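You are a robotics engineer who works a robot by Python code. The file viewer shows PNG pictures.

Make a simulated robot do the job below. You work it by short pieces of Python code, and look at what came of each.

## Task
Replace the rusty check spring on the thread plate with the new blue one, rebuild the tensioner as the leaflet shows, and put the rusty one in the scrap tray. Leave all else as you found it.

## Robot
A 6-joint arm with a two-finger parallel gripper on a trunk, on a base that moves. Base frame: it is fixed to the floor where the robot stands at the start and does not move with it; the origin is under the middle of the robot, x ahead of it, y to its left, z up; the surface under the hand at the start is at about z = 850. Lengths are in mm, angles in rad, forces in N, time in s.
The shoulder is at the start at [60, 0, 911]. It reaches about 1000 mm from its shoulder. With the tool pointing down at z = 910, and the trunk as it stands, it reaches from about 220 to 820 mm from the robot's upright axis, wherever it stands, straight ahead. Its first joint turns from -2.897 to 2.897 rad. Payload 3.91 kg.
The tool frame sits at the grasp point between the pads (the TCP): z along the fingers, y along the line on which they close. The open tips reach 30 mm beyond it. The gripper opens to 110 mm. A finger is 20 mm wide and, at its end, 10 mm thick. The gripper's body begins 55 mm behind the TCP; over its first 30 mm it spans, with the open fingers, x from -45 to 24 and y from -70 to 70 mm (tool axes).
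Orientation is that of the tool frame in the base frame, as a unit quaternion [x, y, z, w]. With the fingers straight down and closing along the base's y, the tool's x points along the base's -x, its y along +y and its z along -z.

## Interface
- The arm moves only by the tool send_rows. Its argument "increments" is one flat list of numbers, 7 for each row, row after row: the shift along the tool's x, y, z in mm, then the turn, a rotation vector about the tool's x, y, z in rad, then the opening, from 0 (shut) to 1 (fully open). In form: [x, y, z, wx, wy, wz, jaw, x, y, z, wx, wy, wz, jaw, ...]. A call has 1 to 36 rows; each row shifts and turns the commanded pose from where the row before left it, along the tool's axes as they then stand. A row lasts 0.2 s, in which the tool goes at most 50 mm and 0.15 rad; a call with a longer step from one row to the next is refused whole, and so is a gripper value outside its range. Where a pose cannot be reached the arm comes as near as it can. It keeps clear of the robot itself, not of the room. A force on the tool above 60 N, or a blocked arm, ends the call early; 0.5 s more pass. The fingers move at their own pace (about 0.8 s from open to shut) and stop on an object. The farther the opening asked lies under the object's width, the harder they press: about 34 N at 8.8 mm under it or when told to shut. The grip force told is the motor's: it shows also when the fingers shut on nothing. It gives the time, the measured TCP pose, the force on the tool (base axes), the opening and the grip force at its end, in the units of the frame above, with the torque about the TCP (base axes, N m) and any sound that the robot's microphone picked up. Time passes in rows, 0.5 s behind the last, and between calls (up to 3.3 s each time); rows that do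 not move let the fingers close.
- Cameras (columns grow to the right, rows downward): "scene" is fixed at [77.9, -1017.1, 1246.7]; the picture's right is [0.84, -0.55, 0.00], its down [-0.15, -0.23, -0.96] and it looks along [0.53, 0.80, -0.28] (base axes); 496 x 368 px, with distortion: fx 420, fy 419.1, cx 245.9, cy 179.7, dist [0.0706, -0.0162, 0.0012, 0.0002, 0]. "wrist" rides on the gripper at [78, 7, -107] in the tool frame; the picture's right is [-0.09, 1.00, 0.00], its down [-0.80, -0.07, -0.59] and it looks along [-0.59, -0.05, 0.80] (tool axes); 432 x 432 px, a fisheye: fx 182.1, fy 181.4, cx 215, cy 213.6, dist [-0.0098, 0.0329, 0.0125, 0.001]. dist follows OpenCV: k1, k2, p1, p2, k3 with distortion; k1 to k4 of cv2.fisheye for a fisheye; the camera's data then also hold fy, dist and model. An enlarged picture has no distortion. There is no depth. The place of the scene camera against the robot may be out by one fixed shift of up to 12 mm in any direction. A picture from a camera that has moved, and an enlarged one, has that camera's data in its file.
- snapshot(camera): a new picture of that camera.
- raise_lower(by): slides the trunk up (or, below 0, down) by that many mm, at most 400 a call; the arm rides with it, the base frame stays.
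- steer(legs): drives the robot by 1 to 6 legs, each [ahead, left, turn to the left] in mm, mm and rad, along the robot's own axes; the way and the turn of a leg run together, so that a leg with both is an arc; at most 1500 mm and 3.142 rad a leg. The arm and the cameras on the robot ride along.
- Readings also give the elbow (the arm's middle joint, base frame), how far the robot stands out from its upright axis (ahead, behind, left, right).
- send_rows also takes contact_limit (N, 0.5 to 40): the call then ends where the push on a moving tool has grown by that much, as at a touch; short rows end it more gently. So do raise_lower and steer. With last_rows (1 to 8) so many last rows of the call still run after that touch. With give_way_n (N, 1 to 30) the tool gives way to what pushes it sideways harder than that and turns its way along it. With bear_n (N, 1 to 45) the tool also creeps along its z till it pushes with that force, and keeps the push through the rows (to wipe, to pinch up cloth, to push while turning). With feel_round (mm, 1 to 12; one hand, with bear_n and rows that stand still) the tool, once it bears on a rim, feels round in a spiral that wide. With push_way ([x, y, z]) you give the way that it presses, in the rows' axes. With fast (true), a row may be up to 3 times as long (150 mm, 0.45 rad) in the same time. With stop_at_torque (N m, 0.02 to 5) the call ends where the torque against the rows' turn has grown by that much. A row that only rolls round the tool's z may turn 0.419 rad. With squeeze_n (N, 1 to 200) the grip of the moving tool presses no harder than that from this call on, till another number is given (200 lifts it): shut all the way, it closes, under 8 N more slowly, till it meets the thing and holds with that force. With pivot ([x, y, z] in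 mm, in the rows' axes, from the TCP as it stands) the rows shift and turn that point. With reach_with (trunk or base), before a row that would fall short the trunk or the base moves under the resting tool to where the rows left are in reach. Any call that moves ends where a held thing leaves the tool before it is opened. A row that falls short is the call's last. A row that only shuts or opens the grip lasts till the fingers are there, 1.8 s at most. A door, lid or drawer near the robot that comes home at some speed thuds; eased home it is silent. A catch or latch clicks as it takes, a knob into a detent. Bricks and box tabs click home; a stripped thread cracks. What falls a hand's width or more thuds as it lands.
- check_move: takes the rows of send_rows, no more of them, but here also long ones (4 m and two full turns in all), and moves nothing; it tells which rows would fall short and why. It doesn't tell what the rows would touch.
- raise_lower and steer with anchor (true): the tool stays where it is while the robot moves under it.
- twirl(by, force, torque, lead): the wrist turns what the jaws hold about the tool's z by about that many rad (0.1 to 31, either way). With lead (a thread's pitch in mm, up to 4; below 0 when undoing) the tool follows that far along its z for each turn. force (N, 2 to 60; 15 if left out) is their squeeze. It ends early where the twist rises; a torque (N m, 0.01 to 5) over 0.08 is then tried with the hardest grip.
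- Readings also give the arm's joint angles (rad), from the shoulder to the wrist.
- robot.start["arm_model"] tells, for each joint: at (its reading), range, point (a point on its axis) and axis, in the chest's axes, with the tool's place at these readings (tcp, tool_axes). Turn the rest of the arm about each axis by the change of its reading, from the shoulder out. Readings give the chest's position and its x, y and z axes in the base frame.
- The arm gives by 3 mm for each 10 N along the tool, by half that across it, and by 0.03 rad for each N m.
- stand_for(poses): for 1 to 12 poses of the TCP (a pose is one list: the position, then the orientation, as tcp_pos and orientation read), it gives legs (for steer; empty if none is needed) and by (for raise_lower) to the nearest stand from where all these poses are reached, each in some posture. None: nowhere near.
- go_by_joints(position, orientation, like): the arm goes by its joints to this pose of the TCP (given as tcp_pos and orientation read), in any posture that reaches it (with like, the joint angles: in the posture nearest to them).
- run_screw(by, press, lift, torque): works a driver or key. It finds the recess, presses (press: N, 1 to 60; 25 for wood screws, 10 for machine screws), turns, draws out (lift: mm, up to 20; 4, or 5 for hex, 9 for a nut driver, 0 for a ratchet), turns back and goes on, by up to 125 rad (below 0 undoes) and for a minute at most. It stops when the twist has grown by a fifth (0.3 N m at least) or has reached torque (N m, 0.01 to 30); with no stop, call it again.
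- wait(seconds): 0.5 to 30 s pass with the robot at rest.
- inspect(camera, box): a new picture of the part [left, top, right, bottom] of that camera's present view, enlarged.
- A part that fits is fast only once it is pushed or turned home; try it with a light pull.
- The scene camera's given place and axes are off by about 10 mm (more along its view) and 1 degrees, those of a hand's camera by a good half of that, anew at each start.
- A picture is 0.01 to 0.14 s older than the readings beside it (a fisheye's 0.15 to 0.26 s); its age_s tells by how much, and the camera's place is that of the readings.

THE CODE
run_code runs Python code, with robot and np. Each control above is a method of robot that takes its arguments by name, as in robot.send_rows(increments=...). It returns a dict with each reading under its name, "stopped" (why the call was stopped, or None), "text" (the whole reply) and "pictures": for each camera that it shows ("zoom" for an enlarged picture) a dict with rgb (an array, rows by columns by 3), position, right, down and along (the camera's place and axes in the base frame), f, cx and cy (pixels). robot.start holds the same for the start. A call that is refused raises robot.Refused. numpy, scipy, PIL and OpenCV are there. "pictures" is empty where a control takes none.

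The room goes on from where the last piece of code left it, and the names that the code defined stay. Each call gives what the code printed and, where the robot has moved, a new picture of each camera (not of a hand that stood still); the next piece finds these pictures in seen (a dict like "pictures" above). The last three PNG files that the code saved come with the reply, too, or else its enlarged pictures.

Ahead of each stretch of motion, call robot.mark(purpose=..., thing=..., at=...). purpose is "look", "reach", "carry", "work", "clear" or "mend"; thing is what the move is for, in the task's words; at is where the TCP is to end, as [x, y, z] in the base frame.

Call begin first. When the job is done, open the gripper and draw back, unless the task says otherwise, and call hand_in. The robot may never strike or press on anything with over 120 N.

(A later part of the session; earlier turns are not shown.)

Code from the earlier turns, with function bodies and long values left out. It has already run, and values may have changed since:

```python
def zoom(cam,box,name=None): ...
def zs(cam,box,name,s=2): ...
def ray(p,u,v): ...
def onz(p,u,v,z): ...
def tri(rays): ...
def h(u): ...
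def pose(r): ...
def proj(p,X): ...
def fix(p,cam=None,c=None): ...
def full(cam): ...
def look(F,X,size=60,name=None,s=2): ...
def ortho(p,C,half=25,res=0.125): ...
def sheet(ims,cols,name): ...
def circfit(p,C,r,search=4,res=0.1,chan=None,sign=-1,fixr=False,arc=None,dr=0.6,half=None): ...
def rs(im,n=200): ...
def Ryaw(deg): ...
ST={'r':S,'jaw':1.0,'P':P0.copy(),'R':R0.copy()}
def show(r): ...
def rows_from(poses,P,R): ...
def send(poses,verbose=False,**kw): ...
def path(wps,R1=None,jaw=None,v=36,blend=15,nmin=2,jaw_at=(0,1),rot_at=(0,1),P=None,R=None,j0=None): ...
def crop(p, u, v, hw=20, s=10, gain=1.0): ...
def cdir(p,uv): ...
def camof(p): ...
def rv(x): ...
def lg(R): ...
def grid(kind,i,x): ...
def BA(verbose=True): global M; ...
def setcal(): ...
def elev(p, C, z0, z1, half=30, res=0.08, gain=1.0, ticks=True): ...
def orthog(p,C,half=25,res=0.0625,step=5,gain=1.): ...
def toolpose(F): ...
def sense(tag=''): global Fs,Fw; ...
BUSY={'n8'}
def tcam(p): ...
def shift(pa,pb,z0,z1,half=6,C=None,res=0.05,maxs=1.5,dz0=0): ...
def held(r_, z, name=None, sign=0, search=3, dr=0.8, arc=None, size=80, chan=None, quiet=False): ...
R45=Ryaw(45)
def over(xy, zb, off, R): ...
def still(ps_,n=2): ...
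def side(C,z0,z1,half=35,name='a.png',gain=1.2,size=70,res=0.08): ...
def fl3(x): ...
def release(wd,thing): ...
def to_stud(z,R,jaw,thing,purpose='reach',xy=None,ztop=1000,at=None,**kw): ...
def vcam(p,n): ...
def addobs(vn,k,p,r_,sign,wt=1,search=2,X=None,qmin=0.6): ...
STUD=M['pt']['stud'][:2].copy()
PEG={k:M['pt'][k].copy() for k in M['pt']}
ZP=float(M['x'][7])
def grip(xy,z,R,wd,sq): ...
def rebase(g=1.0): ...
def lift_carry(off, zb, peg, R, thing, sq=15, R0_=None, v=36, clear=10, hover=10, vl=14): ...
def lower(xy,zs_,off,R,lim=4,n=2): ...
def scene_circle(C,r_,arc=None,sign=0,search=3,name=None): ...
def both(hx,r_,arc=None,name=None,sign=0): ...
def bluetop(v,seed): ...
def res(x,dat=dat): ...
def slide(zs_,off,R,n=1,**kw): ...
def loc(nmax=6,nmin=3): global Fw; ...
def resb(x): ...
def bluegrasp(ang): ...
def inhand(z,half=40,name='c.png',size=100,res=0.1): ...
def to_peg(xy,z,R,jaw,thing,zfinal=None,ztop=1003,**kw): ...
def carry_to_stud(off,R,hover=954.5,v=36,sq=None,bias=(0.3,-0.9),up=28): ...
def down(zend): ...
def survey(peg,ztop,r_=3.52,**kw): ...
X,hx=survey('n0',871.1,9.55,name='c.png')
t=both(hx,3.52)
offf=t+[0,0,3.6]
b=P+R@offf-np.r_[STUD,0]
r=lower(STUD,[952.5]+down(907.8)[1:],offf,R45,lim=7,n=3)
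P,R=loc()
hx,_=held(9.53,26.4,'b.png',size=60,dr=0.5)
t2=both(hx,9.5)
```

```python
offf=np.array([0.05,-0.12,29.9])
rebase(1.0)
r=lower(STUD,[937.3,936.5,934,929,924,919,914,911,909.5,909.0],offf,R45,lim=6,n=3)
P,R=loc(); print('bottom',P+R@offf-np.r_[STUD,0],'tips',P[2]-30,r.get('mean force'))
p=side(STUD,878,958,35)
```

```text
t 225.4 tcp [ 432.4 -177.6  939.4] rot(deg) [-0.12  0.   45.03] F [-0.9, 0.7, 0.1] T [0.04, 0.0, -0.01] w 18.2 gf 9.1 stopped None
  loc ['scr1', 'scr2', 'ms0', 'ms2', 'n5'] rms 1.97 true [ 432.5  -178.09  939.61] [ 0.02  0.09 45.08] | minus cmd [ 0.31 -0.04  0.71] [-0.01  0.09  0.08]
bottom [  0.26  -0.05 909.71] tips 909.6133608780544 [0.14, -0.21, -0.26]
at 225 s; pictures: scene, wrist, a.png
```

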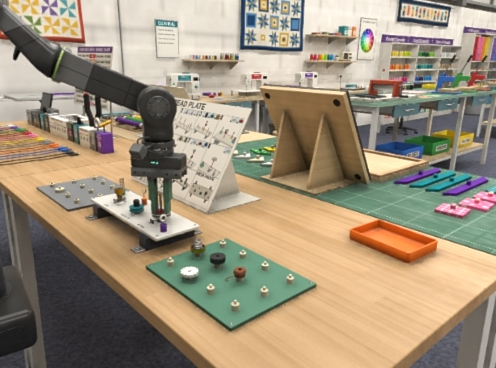

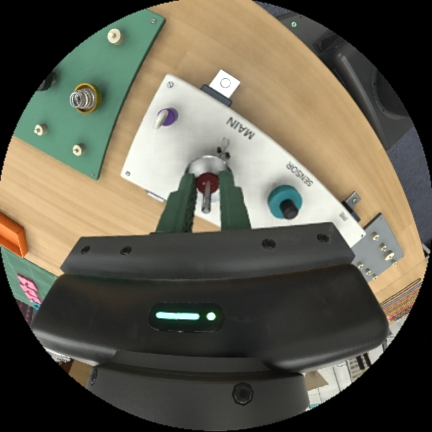

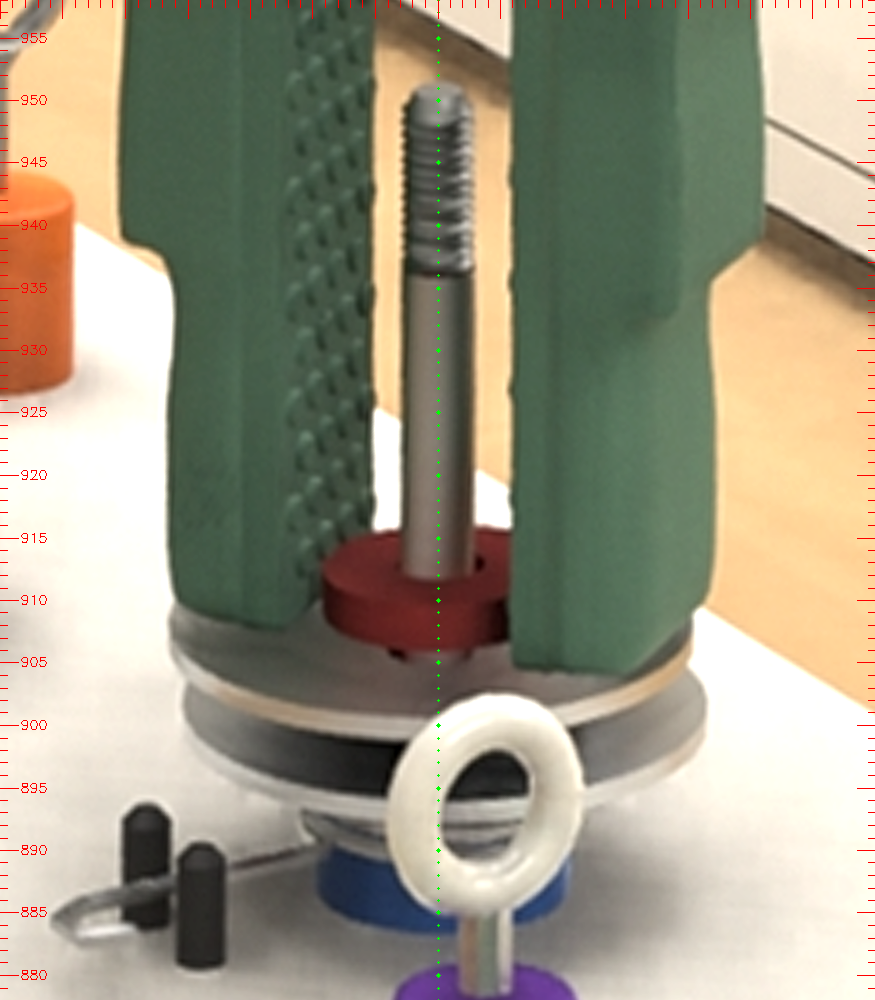

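```python
rebase(0.4)
release(30,'second red felt washer')
p=side(STUD,878,925,35,name='b.png')
r=to_peg(PEG['n1']+[-0.3,0.2,0],901,R45,42,'brass cup with the cone spring')
X,hx=survey('n1',877.6,15.04,name='c.png',arc=[(50,310)])
p=side(PEG['n1'],850,900,35)
```

```text
t 226.2 tcp [ 431.9 -177.9  940.6] rot(deg) [ 0.24 -0.35 45.03] F [-1.1, 0.7, 0.0] T [0.01, -0.04, -0.04] w 29.9 gf 0.0 stopped None
t 228.9 tcp [ 447.  -322.8  900.8] rot(deg) [ 0.    0.12 45.03] F [0.4, 0.8, -0.2] T [0.02, -0.01, -0.02] w 42.1 gf 0.0 stopped None
  loc ['ms0', 'scr1', 'n5', 'n11', 'ms11'] rms 1.06 true [ 447.24 -323.83  901.62] [ 0.02  0.13 45.08] | minus cmd [ 0.81 -0.21  0.62] [-0.03  0.13  0.08]
tips [  0.44  -0.02 871.62]
held [ 0.06  0.54 24.02] r 15.05 q 0.82 by size [ 0.09  0.54 23.97]
part [ 446.76 -323.51  877.6 ] [ 0.03  0.32 10.08]
at 229 s; pictures: scene, wrist, b.png, c.png, a.png
```

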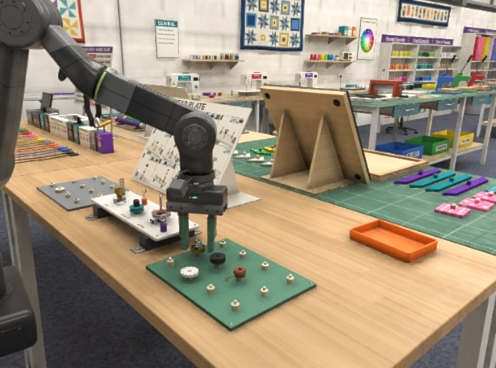

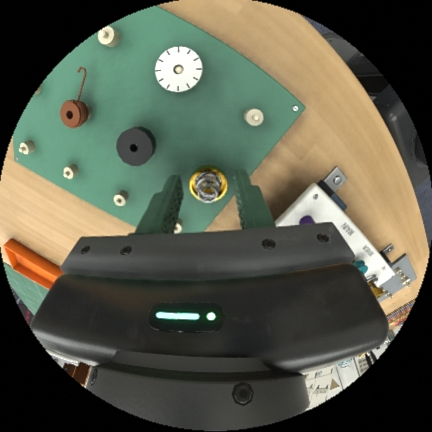

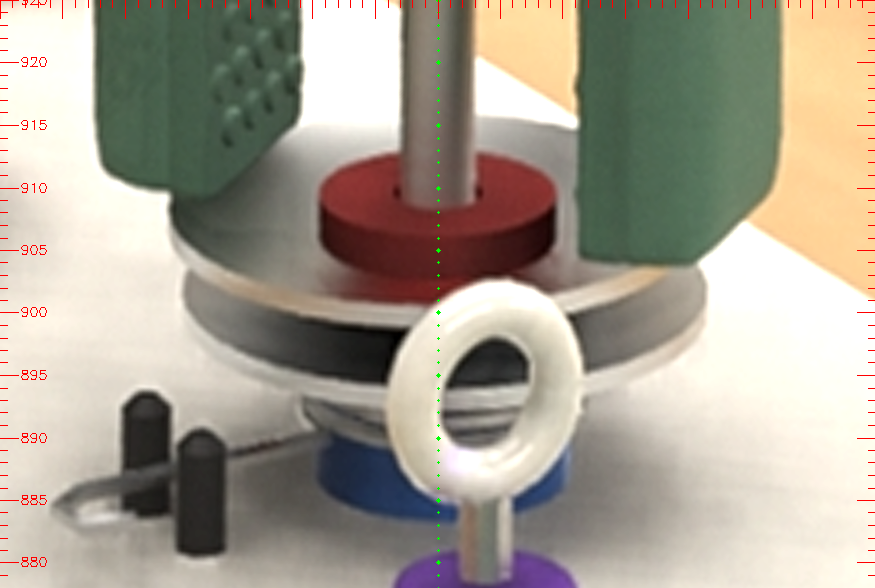

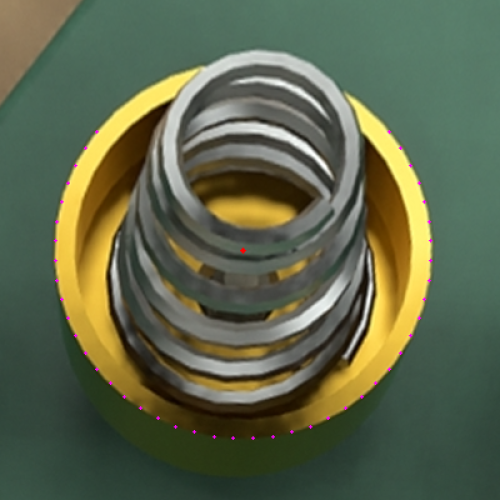

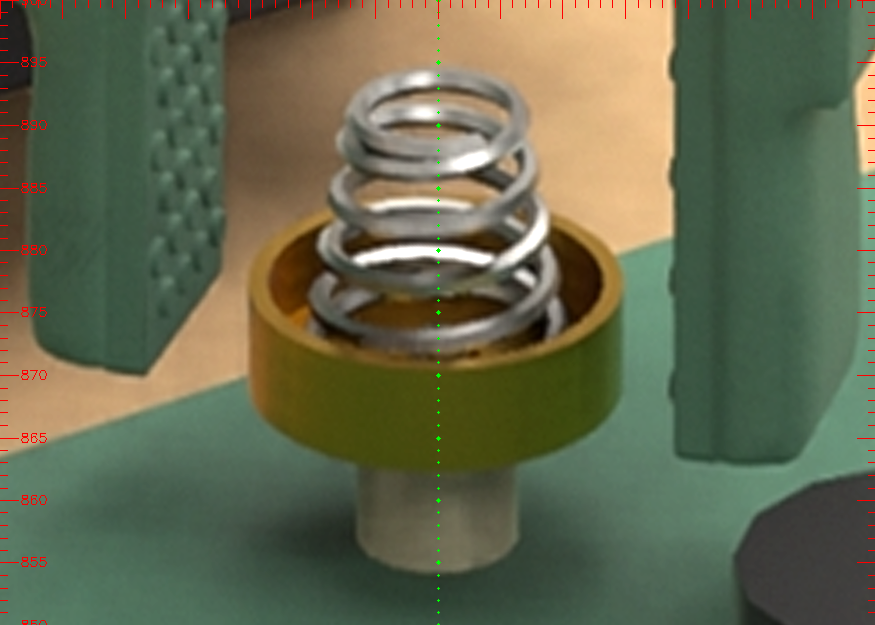

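```python
rebase(0.6)
r=grip(X,900.2,R45,30,7)
P,R=loc()
assert 28<r['grip_width']<31.5
offc=np.array([0,-0.1,P[2]-ZP])
robot.mark(purpose='carry',thing='brass cup with the cone spring onto the main stud',at=fl3(over(STUD,909.3,offc,R45)))
r=carry_to_stud(offc,R45,hover=954.5,sq=22,up=58,bias=(0.2,-0.4),v=28)
P,R=loc()
hx,hx2=held(15.05,offc[2]-10.1,'b.png',size=70,arc=[(50,310)])
print('rim',P+R@hx-np.r_[STUD,0])
p=side(STUD,938,985,25,res=0.05,size=50)
```

```text
t 231.0 tcp [ 445.4 -323.4  900. ] rot(deg) [ 0.24 -0.47 44.56] F [0.1, -0.1, -1.0] T [-0.04, -0.01, -0.01] w 30.0 gf 9.9 stopped None
  loc ['ms0', 'scr1', 'n5', 'n11', 'ms11'] rms 1.31 true [ 446.6  -324.18  900.36] [ 0.29 -0.26 44.72] | minus cmd [-0.17 -0.68  0.16] [ 0.36 -0.13 -0.28]
t 234.3 tcp [ 431.5 -177.7  988.2] rot(deg) [ 0.24 -0.24 44.77] F [0.5, 0.1, -1.1] T [0.0, -0.01, 0.02] w 29.8 gf 19.6 stopped None
  loc ['cap', 'scr1', 'scr2', 'ms0', 'ms2', 'n5'] rms 1.32 true [ 431.44 -178.12  987.92] [ 0.19 -0.25 44.72] | minus cmd [-0.93  0.37  0.59] [ 0.27 -0.15 -0.28]
held [-0.71 -0.04 22.73] r 15.08 q 0.82 by size [-0.57 -0.02 22.48]
rim [ -0.21   0.62 965.19]
at 234 s; pictures: scene, wrist, b.png, a.png
```

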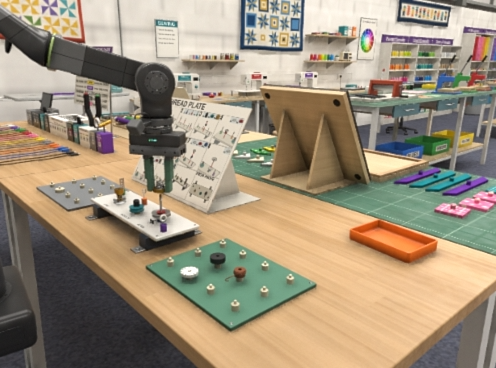

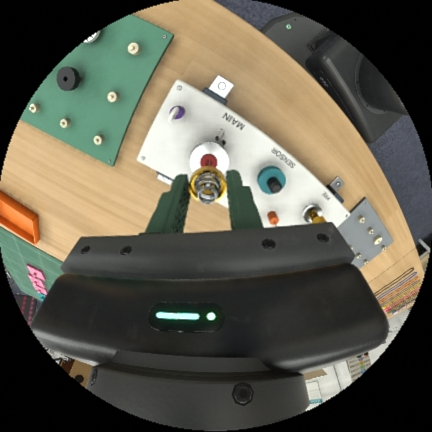

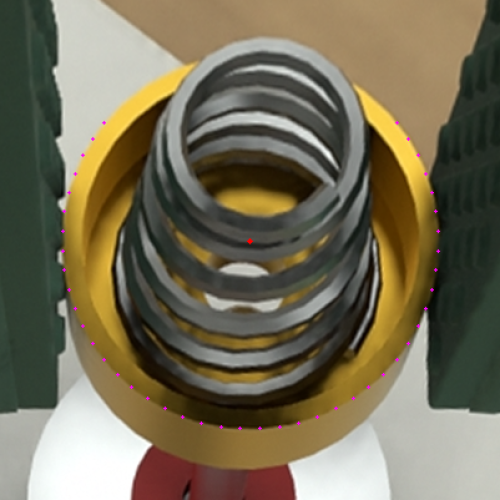

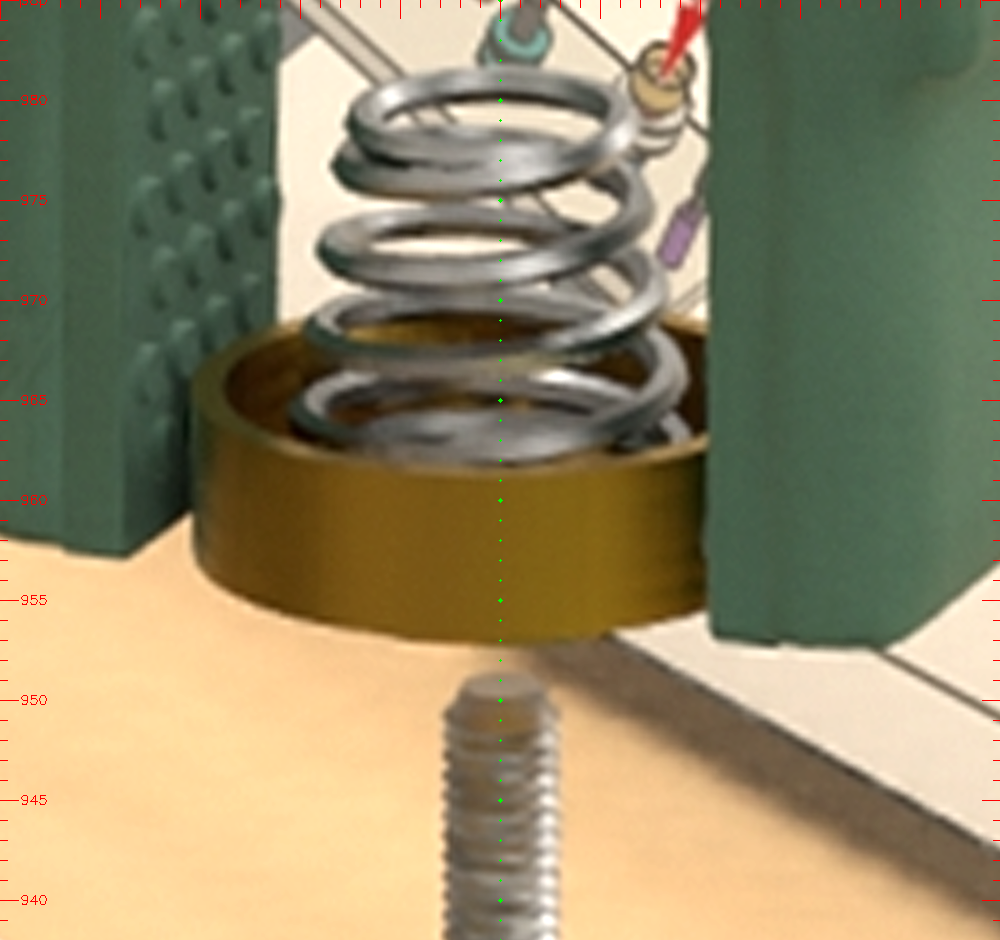

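```python
offc=np.array([-0.75,-0.12,offc[2]])
def thread(off,zend,R=None,lim=7):
    R=R45 if R is None else R
    rebase(0.8)
    r=lower(STUD,[953.5,951.3,949,944.5,940.5],off,R,lim=lim,n=2)
    P,Rt=loc(); print('bottom',P+Rt@off-np.r_[STUD,0],r.get('mean force'))
    if r['stopped']: return r
    rebase(0.9)
    n=int(np.ceil((936-zend-2)/5))
    r=lower(STUD,[939]+list(np.linspace(936,zend+2,n+1))+[zend+0.6,zend],off,R,lim=lim,n=3)
    P,Rt=loc(); print('bottom',P+Rt@off-np.r_[STUD,0],r.get('mean force'))
    return r
r=thread(offc,908.9)
p=side(STUD,878,965,35)
```

```text
t 235.9 tcp [ 430.4 -179.2  973.4] rot(deg) [ 0.12 -0.35 44.67] F [-0.5, 0.7, -0.5] T [0.04, 0.02, 0.0] w 29.8 gf 18.9 stopped None
  loc ['scr1', 'cap', 'scr2', 'ms0', 'ms2', 'n5'] rms 1.59 true [ 431.08 -178.19  973.76] [ 0.16 -0.29 44.73] | minus cmd [-0.55  0.42  0.43] [ 0.25 -0.2  -0.27]
bottom [ -0.43   0.56 940.93] [-0.26, 0.32, -0.27]
t 239.1 tcp [ 432.  -179.3  942.7] rot(deg) [ 0.    0.   45.18] F [0.0, -0.2, 0.2] T [-0.01, 0.02, -0.01] w 29.8 gf 19.1 stopped None
  loc ['scr1', 'scr2', 'ms0', 'ms2', 'n5'] rms 1.76 true [ 432.14 -178.49  941.95] [ 0.    0.14 45.23] | minus cmd [0.52 0.12 0.21] [-0.05  0.13  0.23]
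bottom [  0.44   0.1  909.11] [-0.01, 0.2, 0.16]
at 239 s; pictures: scene, wrist, a.png
```

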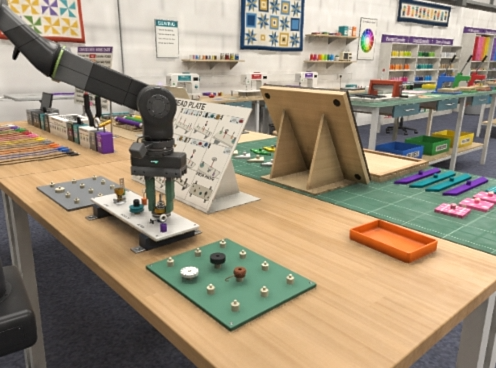

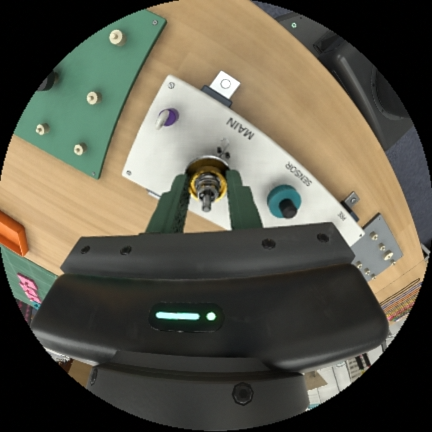

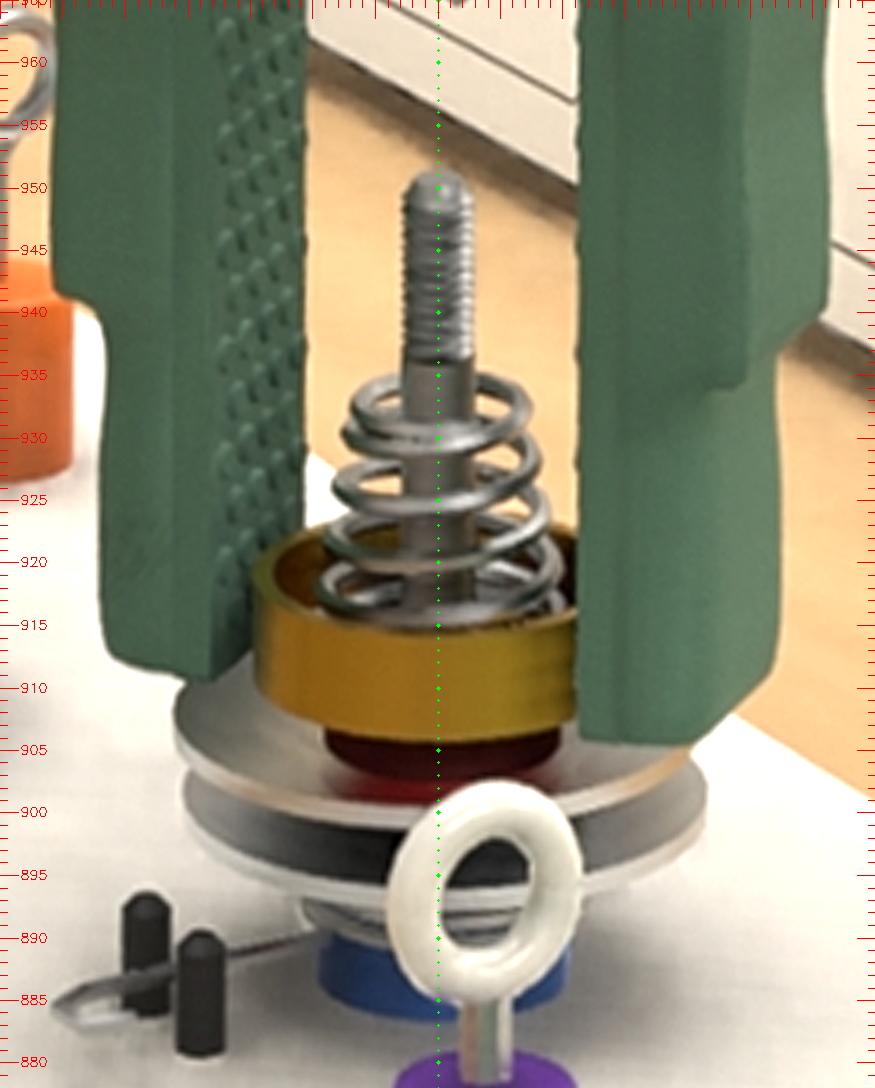

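```python
rebase(0.5)
release(42,'brass cup')
p=side(STUD,878,955,35,name='b.png')
r=to_peg(PEG['n3']+[0.2,0.7,0],895.8,R45,45,'white dial')
X,hx=survey('n3',872.6,16.0,name='c.png')
p=side(PEG['n3'],850,900,35)
```

```text
t 239.9 tcp [ 433.3 -179.5  940.5] rot(deg) [ 0.    0.   45.18] F [0.5, 0.8, -0.2] T [0.04, 0.03, 0.0] w 41.6 gf 0.0 stopped None
t 243.6 tcp [ 391.2 -395.4  895.6] rot(deg) [-0.35  0.12 45.18] F [0.5, -0.1, -0.3] T [-0.02, 0.02, -0.01] w 44.9 gf 0.1 stopped None
  loc ['n9', 'ms9', 'ms0', 'n10', 'n11', 'ms11'] rms 1.07 true [ 392.   -395.95  895.26] [-0.48  0.21 45.2 ] | minus cmd [ 0.6  -1.14 -0.54] [-0.51  0.01  0.2 ]
tips [  0.79  -0.71 865.26]
held [ 0.39  0.84 22.66] r 16.02 q 0.91 by size [ 0.46  0.85 22.53]
part [ 391.12 -395.84  872.6 ] [-0.08 -0.33  5.08]
at 244 s; pictures: scene, wrist, b.png, c.png, a.png
```

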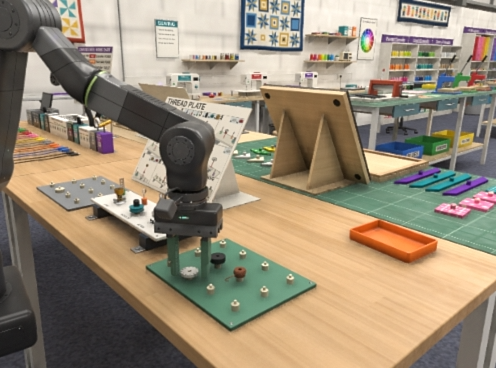

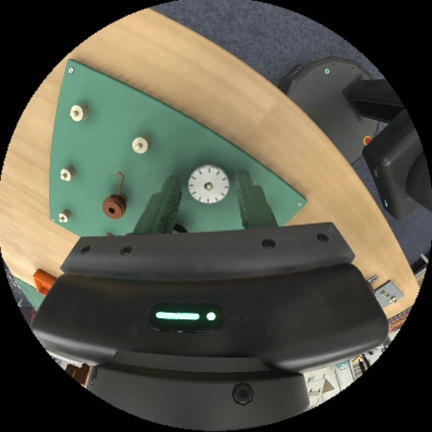

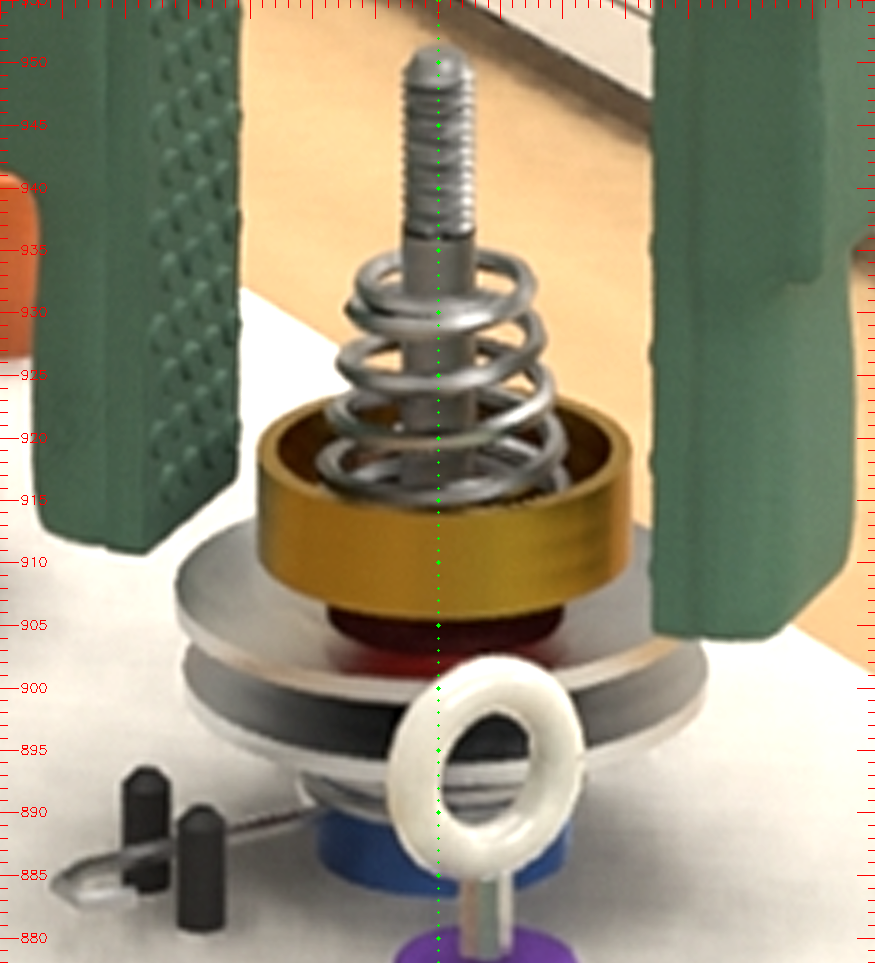

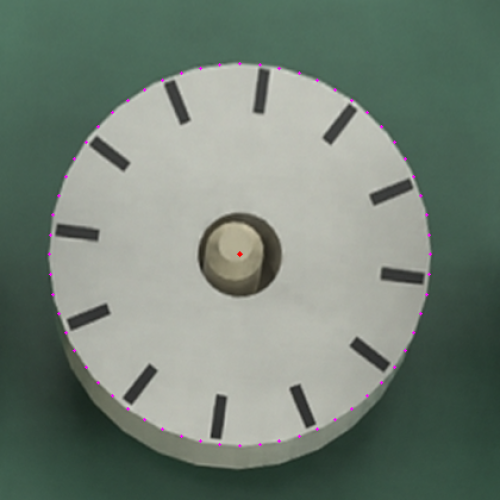

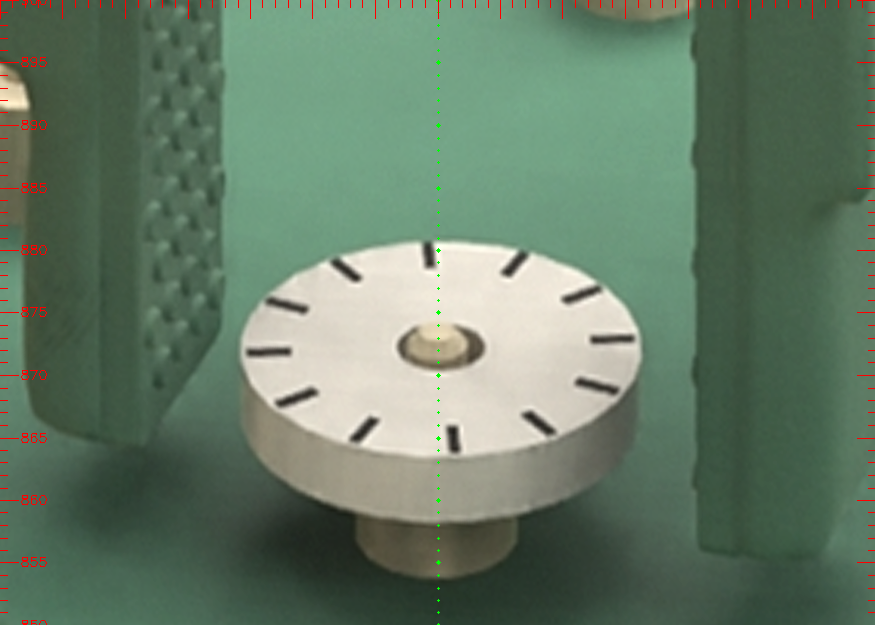

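```python
rebase(0.7)
r=grip(X,895.5,R45,32,7)
assert 30<r['grip_width']<33
offd=np.array([0,-0.1,28.0])
robot.mark(purpose='carry',thing='white dial onto the main stud',at=fl3(over(STUD,933.3,offd,R45)))
r=carry_to_stud(offd,R45,hover=954.5,sq=20,up=45,bias=(0.3,-0.6))
P,R=loc()
hx,_=held(3.52,23,'b.png',size=60,dr=0.4); t=both(hx,3.52)
print('bore',P+R@t-np.r_[STUD,0])
p=side(STUD,925,975,30,res=0.06,size=55)
```

```text
t 245.3 tcp [ 390.5 -396.   896.8] rot(deg) [ 0.24 -0.24 44.92] F [0.6, 0.7, 2.3] T [-0.01, 0.03, 0.03] w 30.9 gf 8.0 stopped None
t 248.6 tcp [ 431.  -179.1  984.1] rot(deg) [ 0.24 -0.24 44.92] F [-0.2, -0.7, -0.4] T [-0.02, 0.02, 0.01] w 30.7 gf 18.5 stopped None
  loc ['cap', 'scr1', 'scr2', 'ms0', 'ms2', 'n5'] rms 1.14 true [ 431.96 -178.75  983.69] [ 0.22 -0.21 45.01] | minus cmd [-0.51 -0.05  1.19] [ 0.28 -0.11  0.01]
held [ 0.1   0.07 23.  ] r 3.50 q 0.93 by size [-0.2   0.02 23.57]
  both: world [ 432.17 -178.45  960.04] tool [-0.25  0.01 23.65] gap 0.02 q 0.88
bore [ -0.07  -0.28 960.04]
at 249 s; pictures: scene, wrist, b.png, a.png
```

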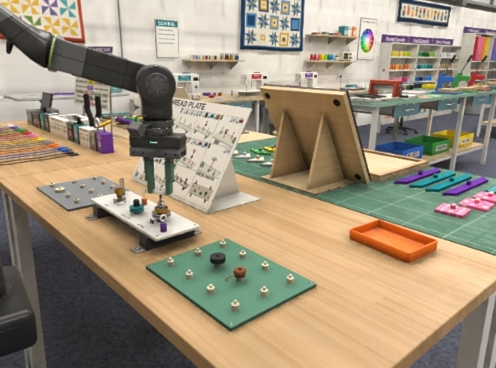

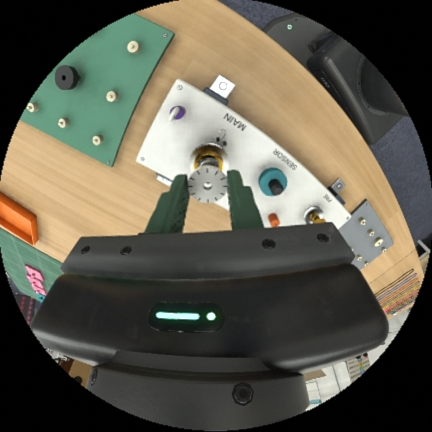

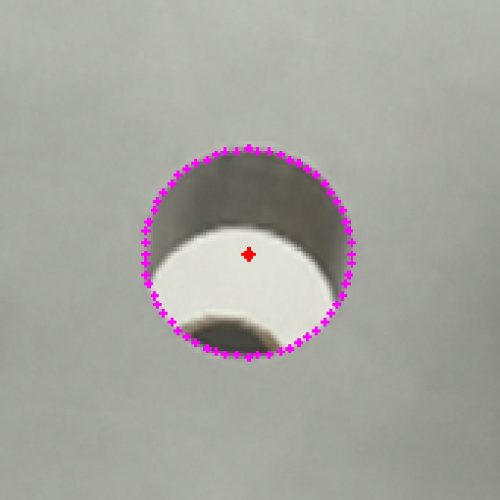

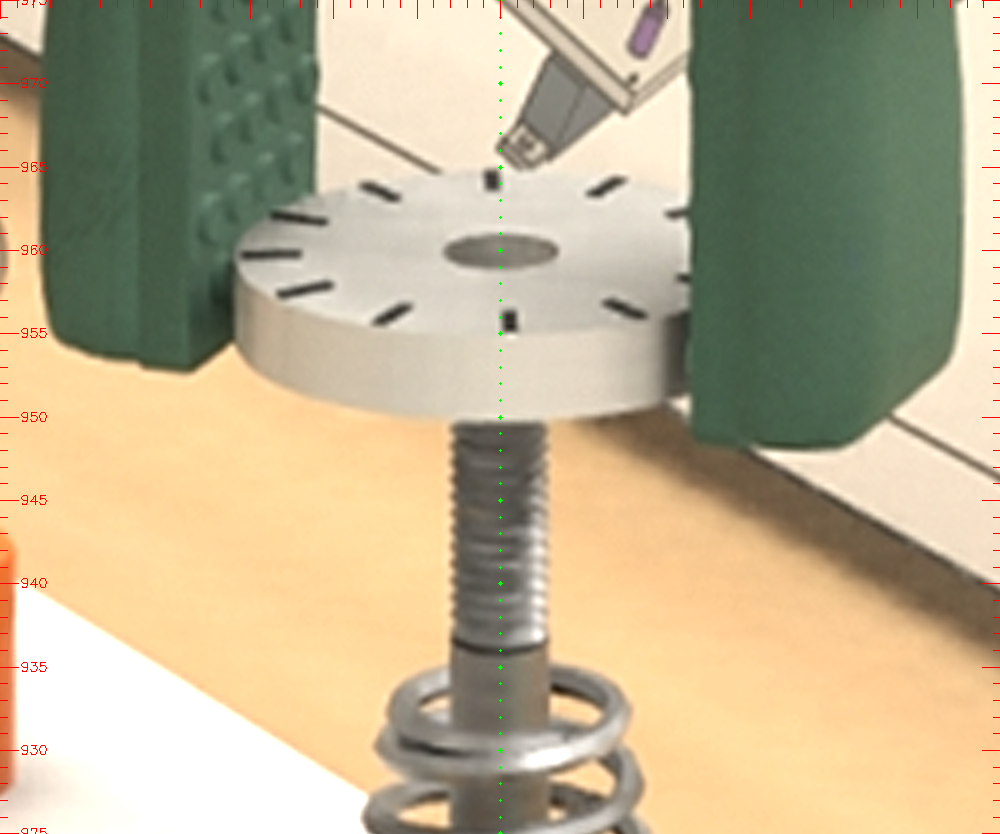

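```python
offd=t+[0,0,5.1]
r=thread(offd,933.0,lim=6)
p=side(STUD,895,965,35)
```

```text
t 250.2 tcp [ 433.1 -178.6  969. ] rot(deg) [ 0.12  0.24 45.03] F [0.2, 0.5, 0.3] T [0.0, 0.01, -0.03] w 30.7 gf 18.9 stopped None
  loc ['scr1', 'cap', 'scr2', 'ms0', 'ms2', 'n5'] rms 1.89 true [ 432.76 -178.    969.6 ] [-0.07  0.26 45.02] | minus cmd [0.69 0.35 0.35] [-0.16  0.2   0.02]
bottom [  0.59   0.27 940.85] [-0.34, 0.58, -0.3]
t 252.5 tcp [ 431.6 -178.6  963.1] rot(deg) [ 0.12  0.24 45.03] F [0.3, 0.3, 1.1] T [0.03, 0.02, -0.02] w 30.7 gf 19.0 stopped None
  loc ['scr1', 'cap', 'scr2', 'ms0', 'ms2', 'n5'] rms 1.83 true [ 432.27 -178.16  962.2 ] [-0.02  0.21 45.02] | minus cmd [0.2  0.19 0.45] [-0.1   0.18  0.02]
bottom [  0.11   0.14 933.44] [0.3, -0.01, 0.72]
at 252 s; pictures: scene, wrist, a.png
```

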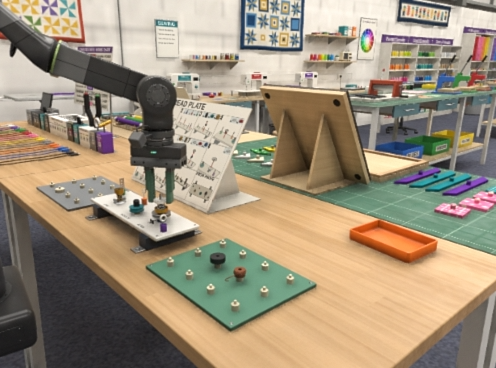

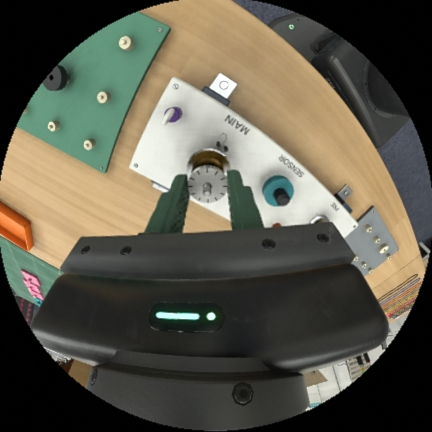

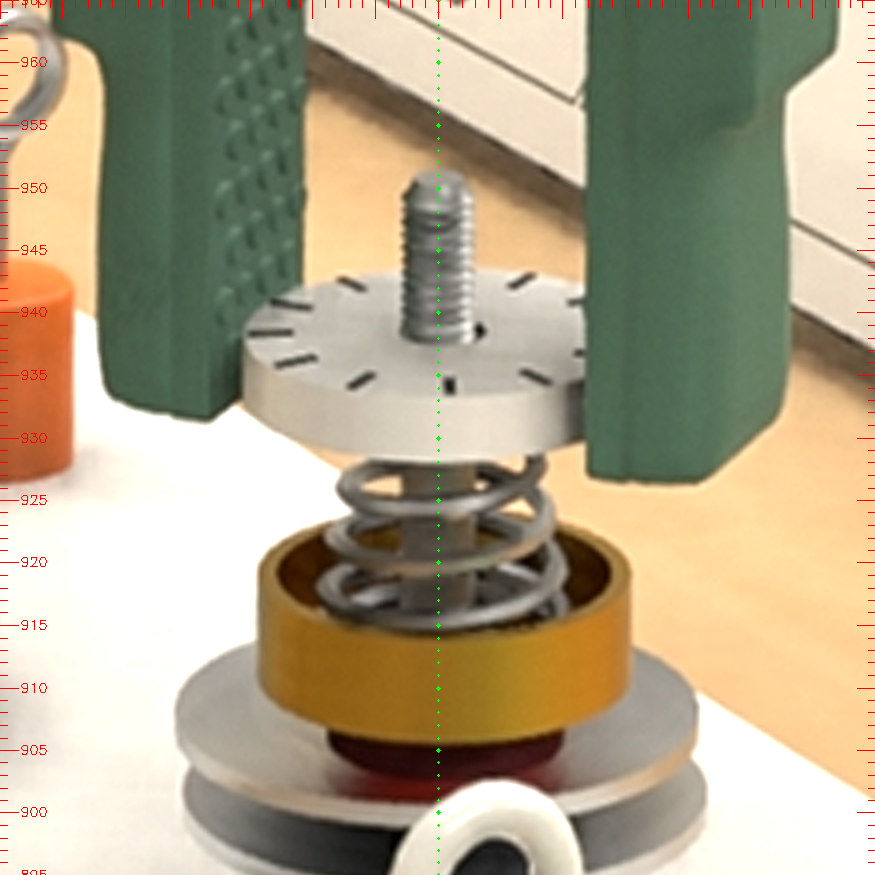

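```python
rebase(0.4)
release(44,'white dial')
p=side(STUD,878,955,35,name='b.png')
r=to_peg(PEG['n4']+[0,0.7,0],902,R45,44,'black knob')
X,hx=survey('n4',881.8,14.78,name='c.png')
p=side(PEG['n4'],850,900,35)
```

```text
t 253.4 tcp [ 431.7 -179.4  961.3] rot(deg) [-0.12 -0.12 45.03] F [0.1, -0.5, -0.3] T [-0.03, 0.01, 0.01] w 43.6 gf 0.3 stopped None
t 256.9 tcp [ 455.4 -388.   899.9] rot(deg) [-0.12 -0.12 45.03] F [-0.3, 0.3, -0.5] T [-0.01, 0.0, -0.02] w 43.6 gf 0.2 stopped None
  loc ['n9', 'n10', 'ms0', 'n11', 'ms11'] rms 0.98 true [ 455.28 -388.8   900.49] [ 0.04 -0.26 45.09] | minus cmd [ 0.48 -2.07 -1.51] [ 0.13 -0.22  0.09]
tips [  0.59  -1.3  870.49]
held [ 0.35  0.69 18.69] r 14.75 q 0.86 by size [ 0.21  0.66 18.96]
part [ 454.62 -388.53  881.8 ] [-0.19 -1.1  14.27]
at 257 s; pictures: scene, wrist, b.png, c.png, a.png
```

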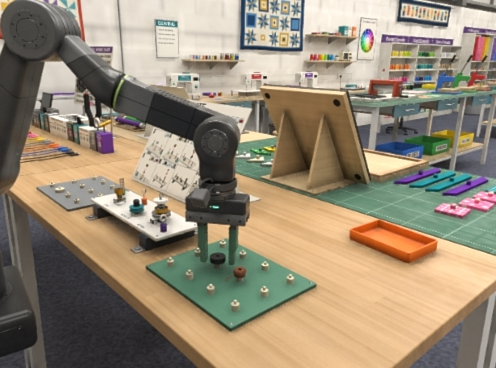

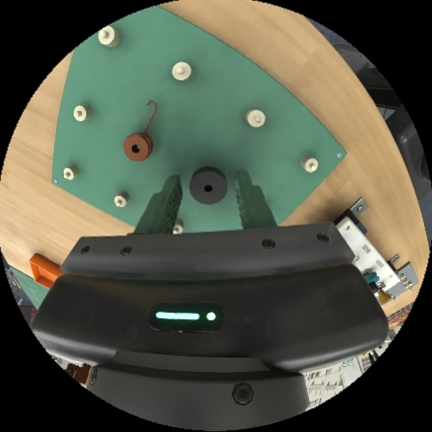

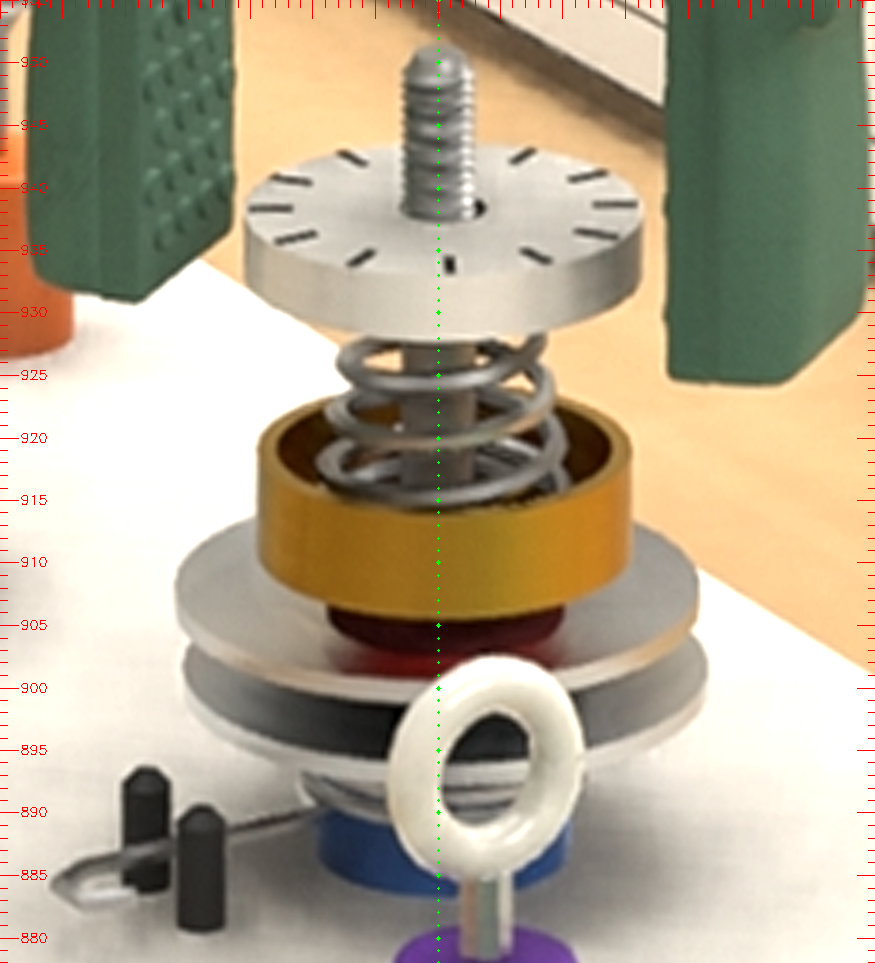

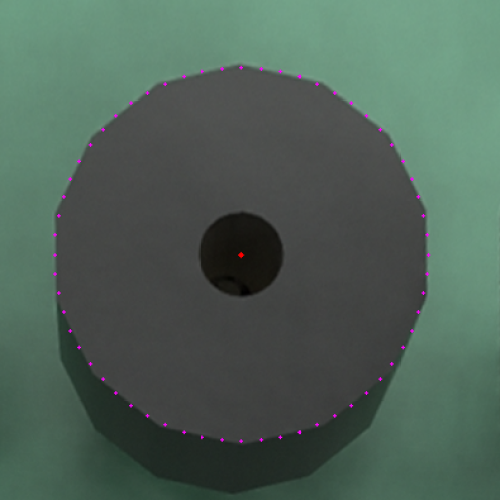

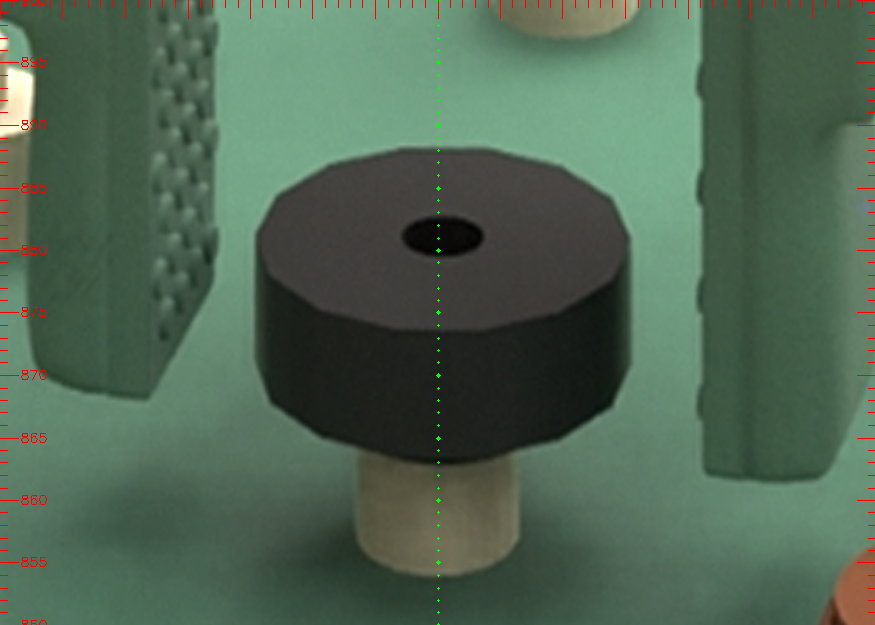

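```python
rebase(0.7)
r=grip(X+[0.05,0.25,0],901.6,R45,29.3,7)
assert 28<r['grip_width']<31
P,R=loc()
hx,_=held(3.3,P[2]-881.7,size=60,dr=0.4); t=both(hx,3.3)
offk=np.array([hx[0],-0.1,P[2]-ZP]); print(offk)
RK=Ryaw(125)
robot.mark(purpose='carry',thing='black knob onto the main stud',at=fl3(over(STUD,942.5,offk,RK)))
rebase(0.5)
r=carry_to_stud(offk,RK,hover=954.5,sq=25,up=45,bias=(0.3,-0.6))
P,R=loc()
hx,_=held(3.3,offk[2]-14.2,'b.png',size=60,dr=0.4); held(14.78,offk[2]-14.2)
print('bottom',P+R@np.r_[hx[:2],offk[2]]-np.r_[STUD,0])
p=side(STUD,925,980,30,res=0.06,size=55,gain=1.5)
```

```text
t 259.0 tcp [ 454.8 -388.3  901.3] rot(deg) [-0.12 -0.35 45.03] F [0.5, 0.0, 2.2] T [0.02, -0.04, 0.02] w 29.6 gf 9.2 stopped None
  loc ['n10', 'ms0', 'n11', 'ms11'] rms 0.87 true [ 454.02 -387.94  901.78] [-0.19 -0.32 45.08] | minus cmd [-0.65  0.34  0.18] [-0.05 -0.36  0.08]
held [-0.05 -0.1  20.08] r 3.32 q 1.00 by size [ 0.27 -0.05 19.48]
  both: world [ 454.42 -387.93  881.47] tool [-0.2  -0.17 20.31] gap 0.11 q 1.00
[-0.05 -0.1  34.25]
t 264.7 tcp [ 432.9 -177.5  989.2] rot(deg) [  0.14   0.14 124.46] F [0.1, -0.4, 0.1] T [0.01, 0.0, 0.03] w 29.2 gf 19.7 stopped None
  loc ['scr2', 'scr1', 'ms2', 'ms0'] rms 0.43 true [ 433.19 -177.65  989.58] [  0.24   0.02 124.56] | minus cmd [0.7  1.21 0.83] [ 0.08  0.18 -0.44]
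held [-0.11 -0.02 20.05] r 3.34 q 0.94 by size [ 0.62  0.09 18.69]
held [-0.1  -0.08 20.05] r 14.79 q 0.76 by size [-0.08 -0.08 20.  ]
bottom [  0.79   0.67 955.33]
at 265 s; pictures: scene, wrist, b.png, a.png
```

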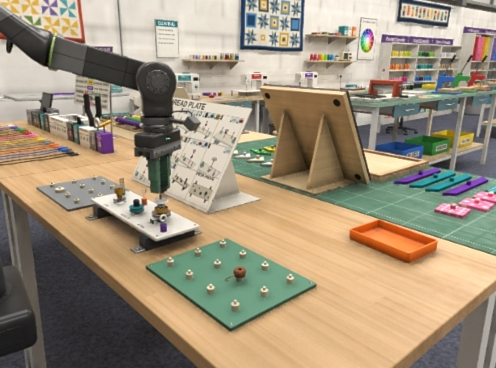

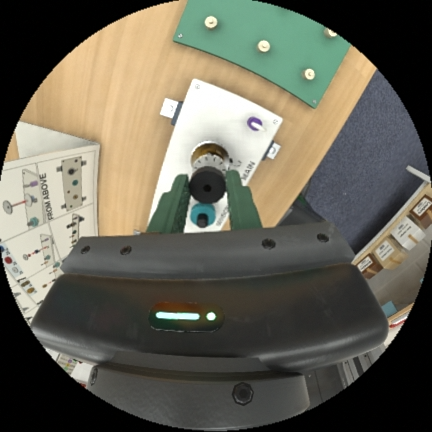

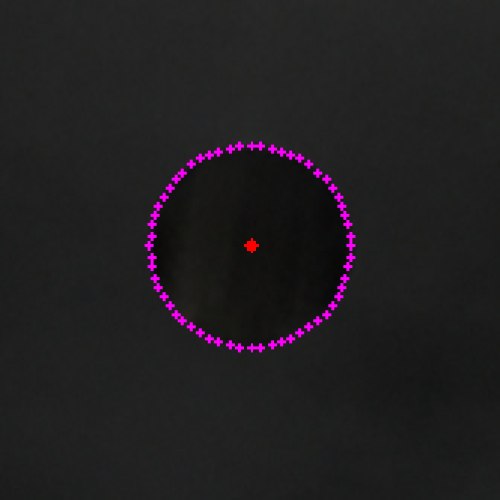

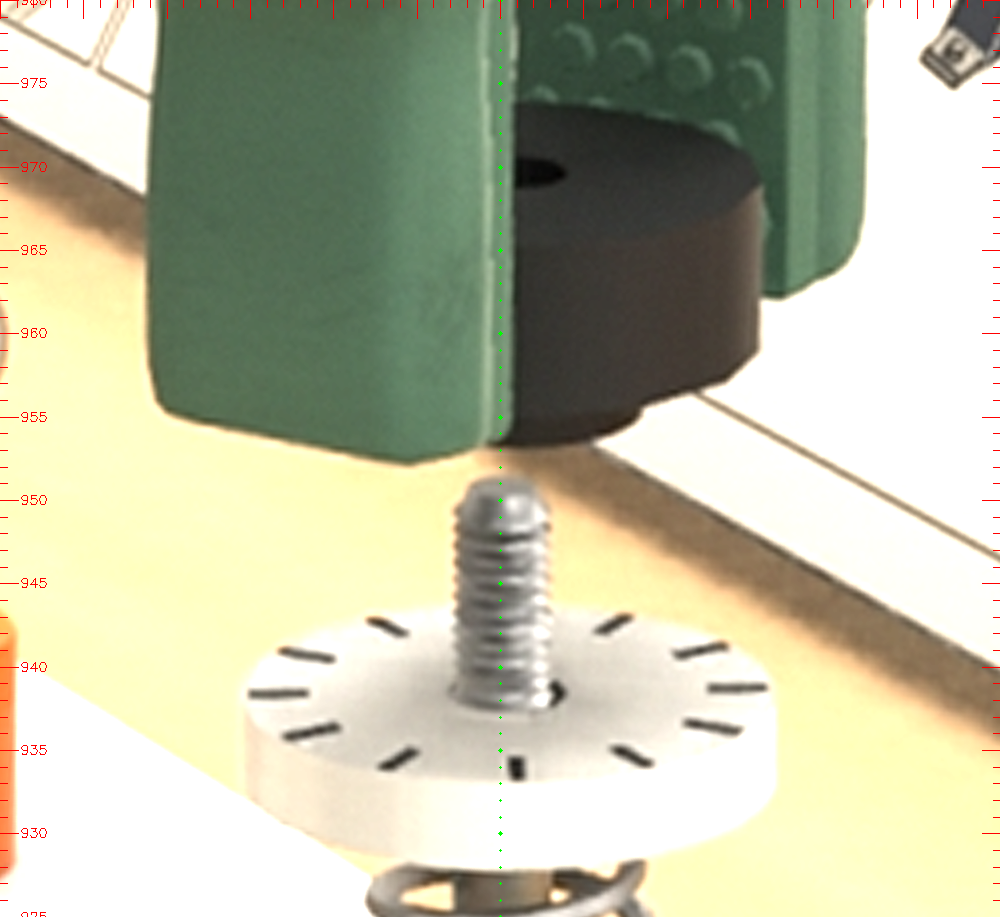

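```python
BUSY.clear(); BUSY.add('n7')
offk=np.array([-0.15,-0.1,34.4])
rebase(0.85)
r=lower(STUD,[954,952.5,950.5,948.5,946.5,944.5,943,942,941,940],offk,RK,lim=5,n=2)
r=robot.wait(seconds=0.5); ST['r']=r; show(r)
P,R=loc(); print('bottom',P+R@offk-np.r_[STUD,0],r.get('mean force'))
p=side(STUD,925,980,30,res=0.06,size=55,gain=1.5)
```

```text
time_s: 267.4
tcp_pos: [431.7, -177.4, 976.5]
orientation: [0.887, -0.462, 0.003, 0.001]
contact_force: [0.4, -0.4, 1.9]
torque: [0.03, -0.03, 0.03]
grip_width: 29.2
grasp_force: 19.5
joint angles: [0.286, 0.293, 0.0, 1.58, -0.002, 1.264, -2.468]
elbow: [135.6, -22.5, 1339.4]
joints allow a turn about the tool's z of: [5.411, -0.524]
trunk travel left (down, up): [-326.0, 214.0]
robot x, y, heading: [1.2, 3.3, -0.001]
stands out: [497.0, 280.0, 280.0, 280.0]
chest position: [-0.2, -0.8, 910.5]
chest axes: [[1.0, 0.0, -0.0006], [0.0, 1.0, 0.0004], [0.0006, -0.0004, 1.0]]
stopped in row 11: the force on the tool changed by as much as was asked; the commanded pose now lies on the row's line, as far along as the tool got
t 267.4 tcp [ 431.7 -177.4  976.5] rot(deg) [ -0.42   0.14 124.97] F [0.4, -0.4, 1.9] T [0.03, -0.03, 0.03] w 29.2 gf 19.5 stopped stopped in row 11: the force on the tool changed by as much as was asked; the commanded pose now lies on the row's line, as far along as the tool got
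t 267.9 tcp [ 431.7 -177.4  976.5] rot(deg) [ -0.42   0.14 124.97] F [1.8, -1.0, 2.2] T [0.0, -0.06, 0.0] w 29.2 gf 19.4 stopped None
  loc ['scr2', 'scr1', 'n1', 'n2', 'ms2', 'n0'] rms 1.05 true [ 431.9  -178.11  976.9 ] [ -0.41   0.05 125.09] | minus cmd [ 0.2  -0.71  0.4 ] [ 0.07 -0.02  0.12]
bottom [ -0.18   0.12 942.5 ] [0.96, -0.37, 1.65]
at 268 s; pictures: scene, wrist, a.png
```

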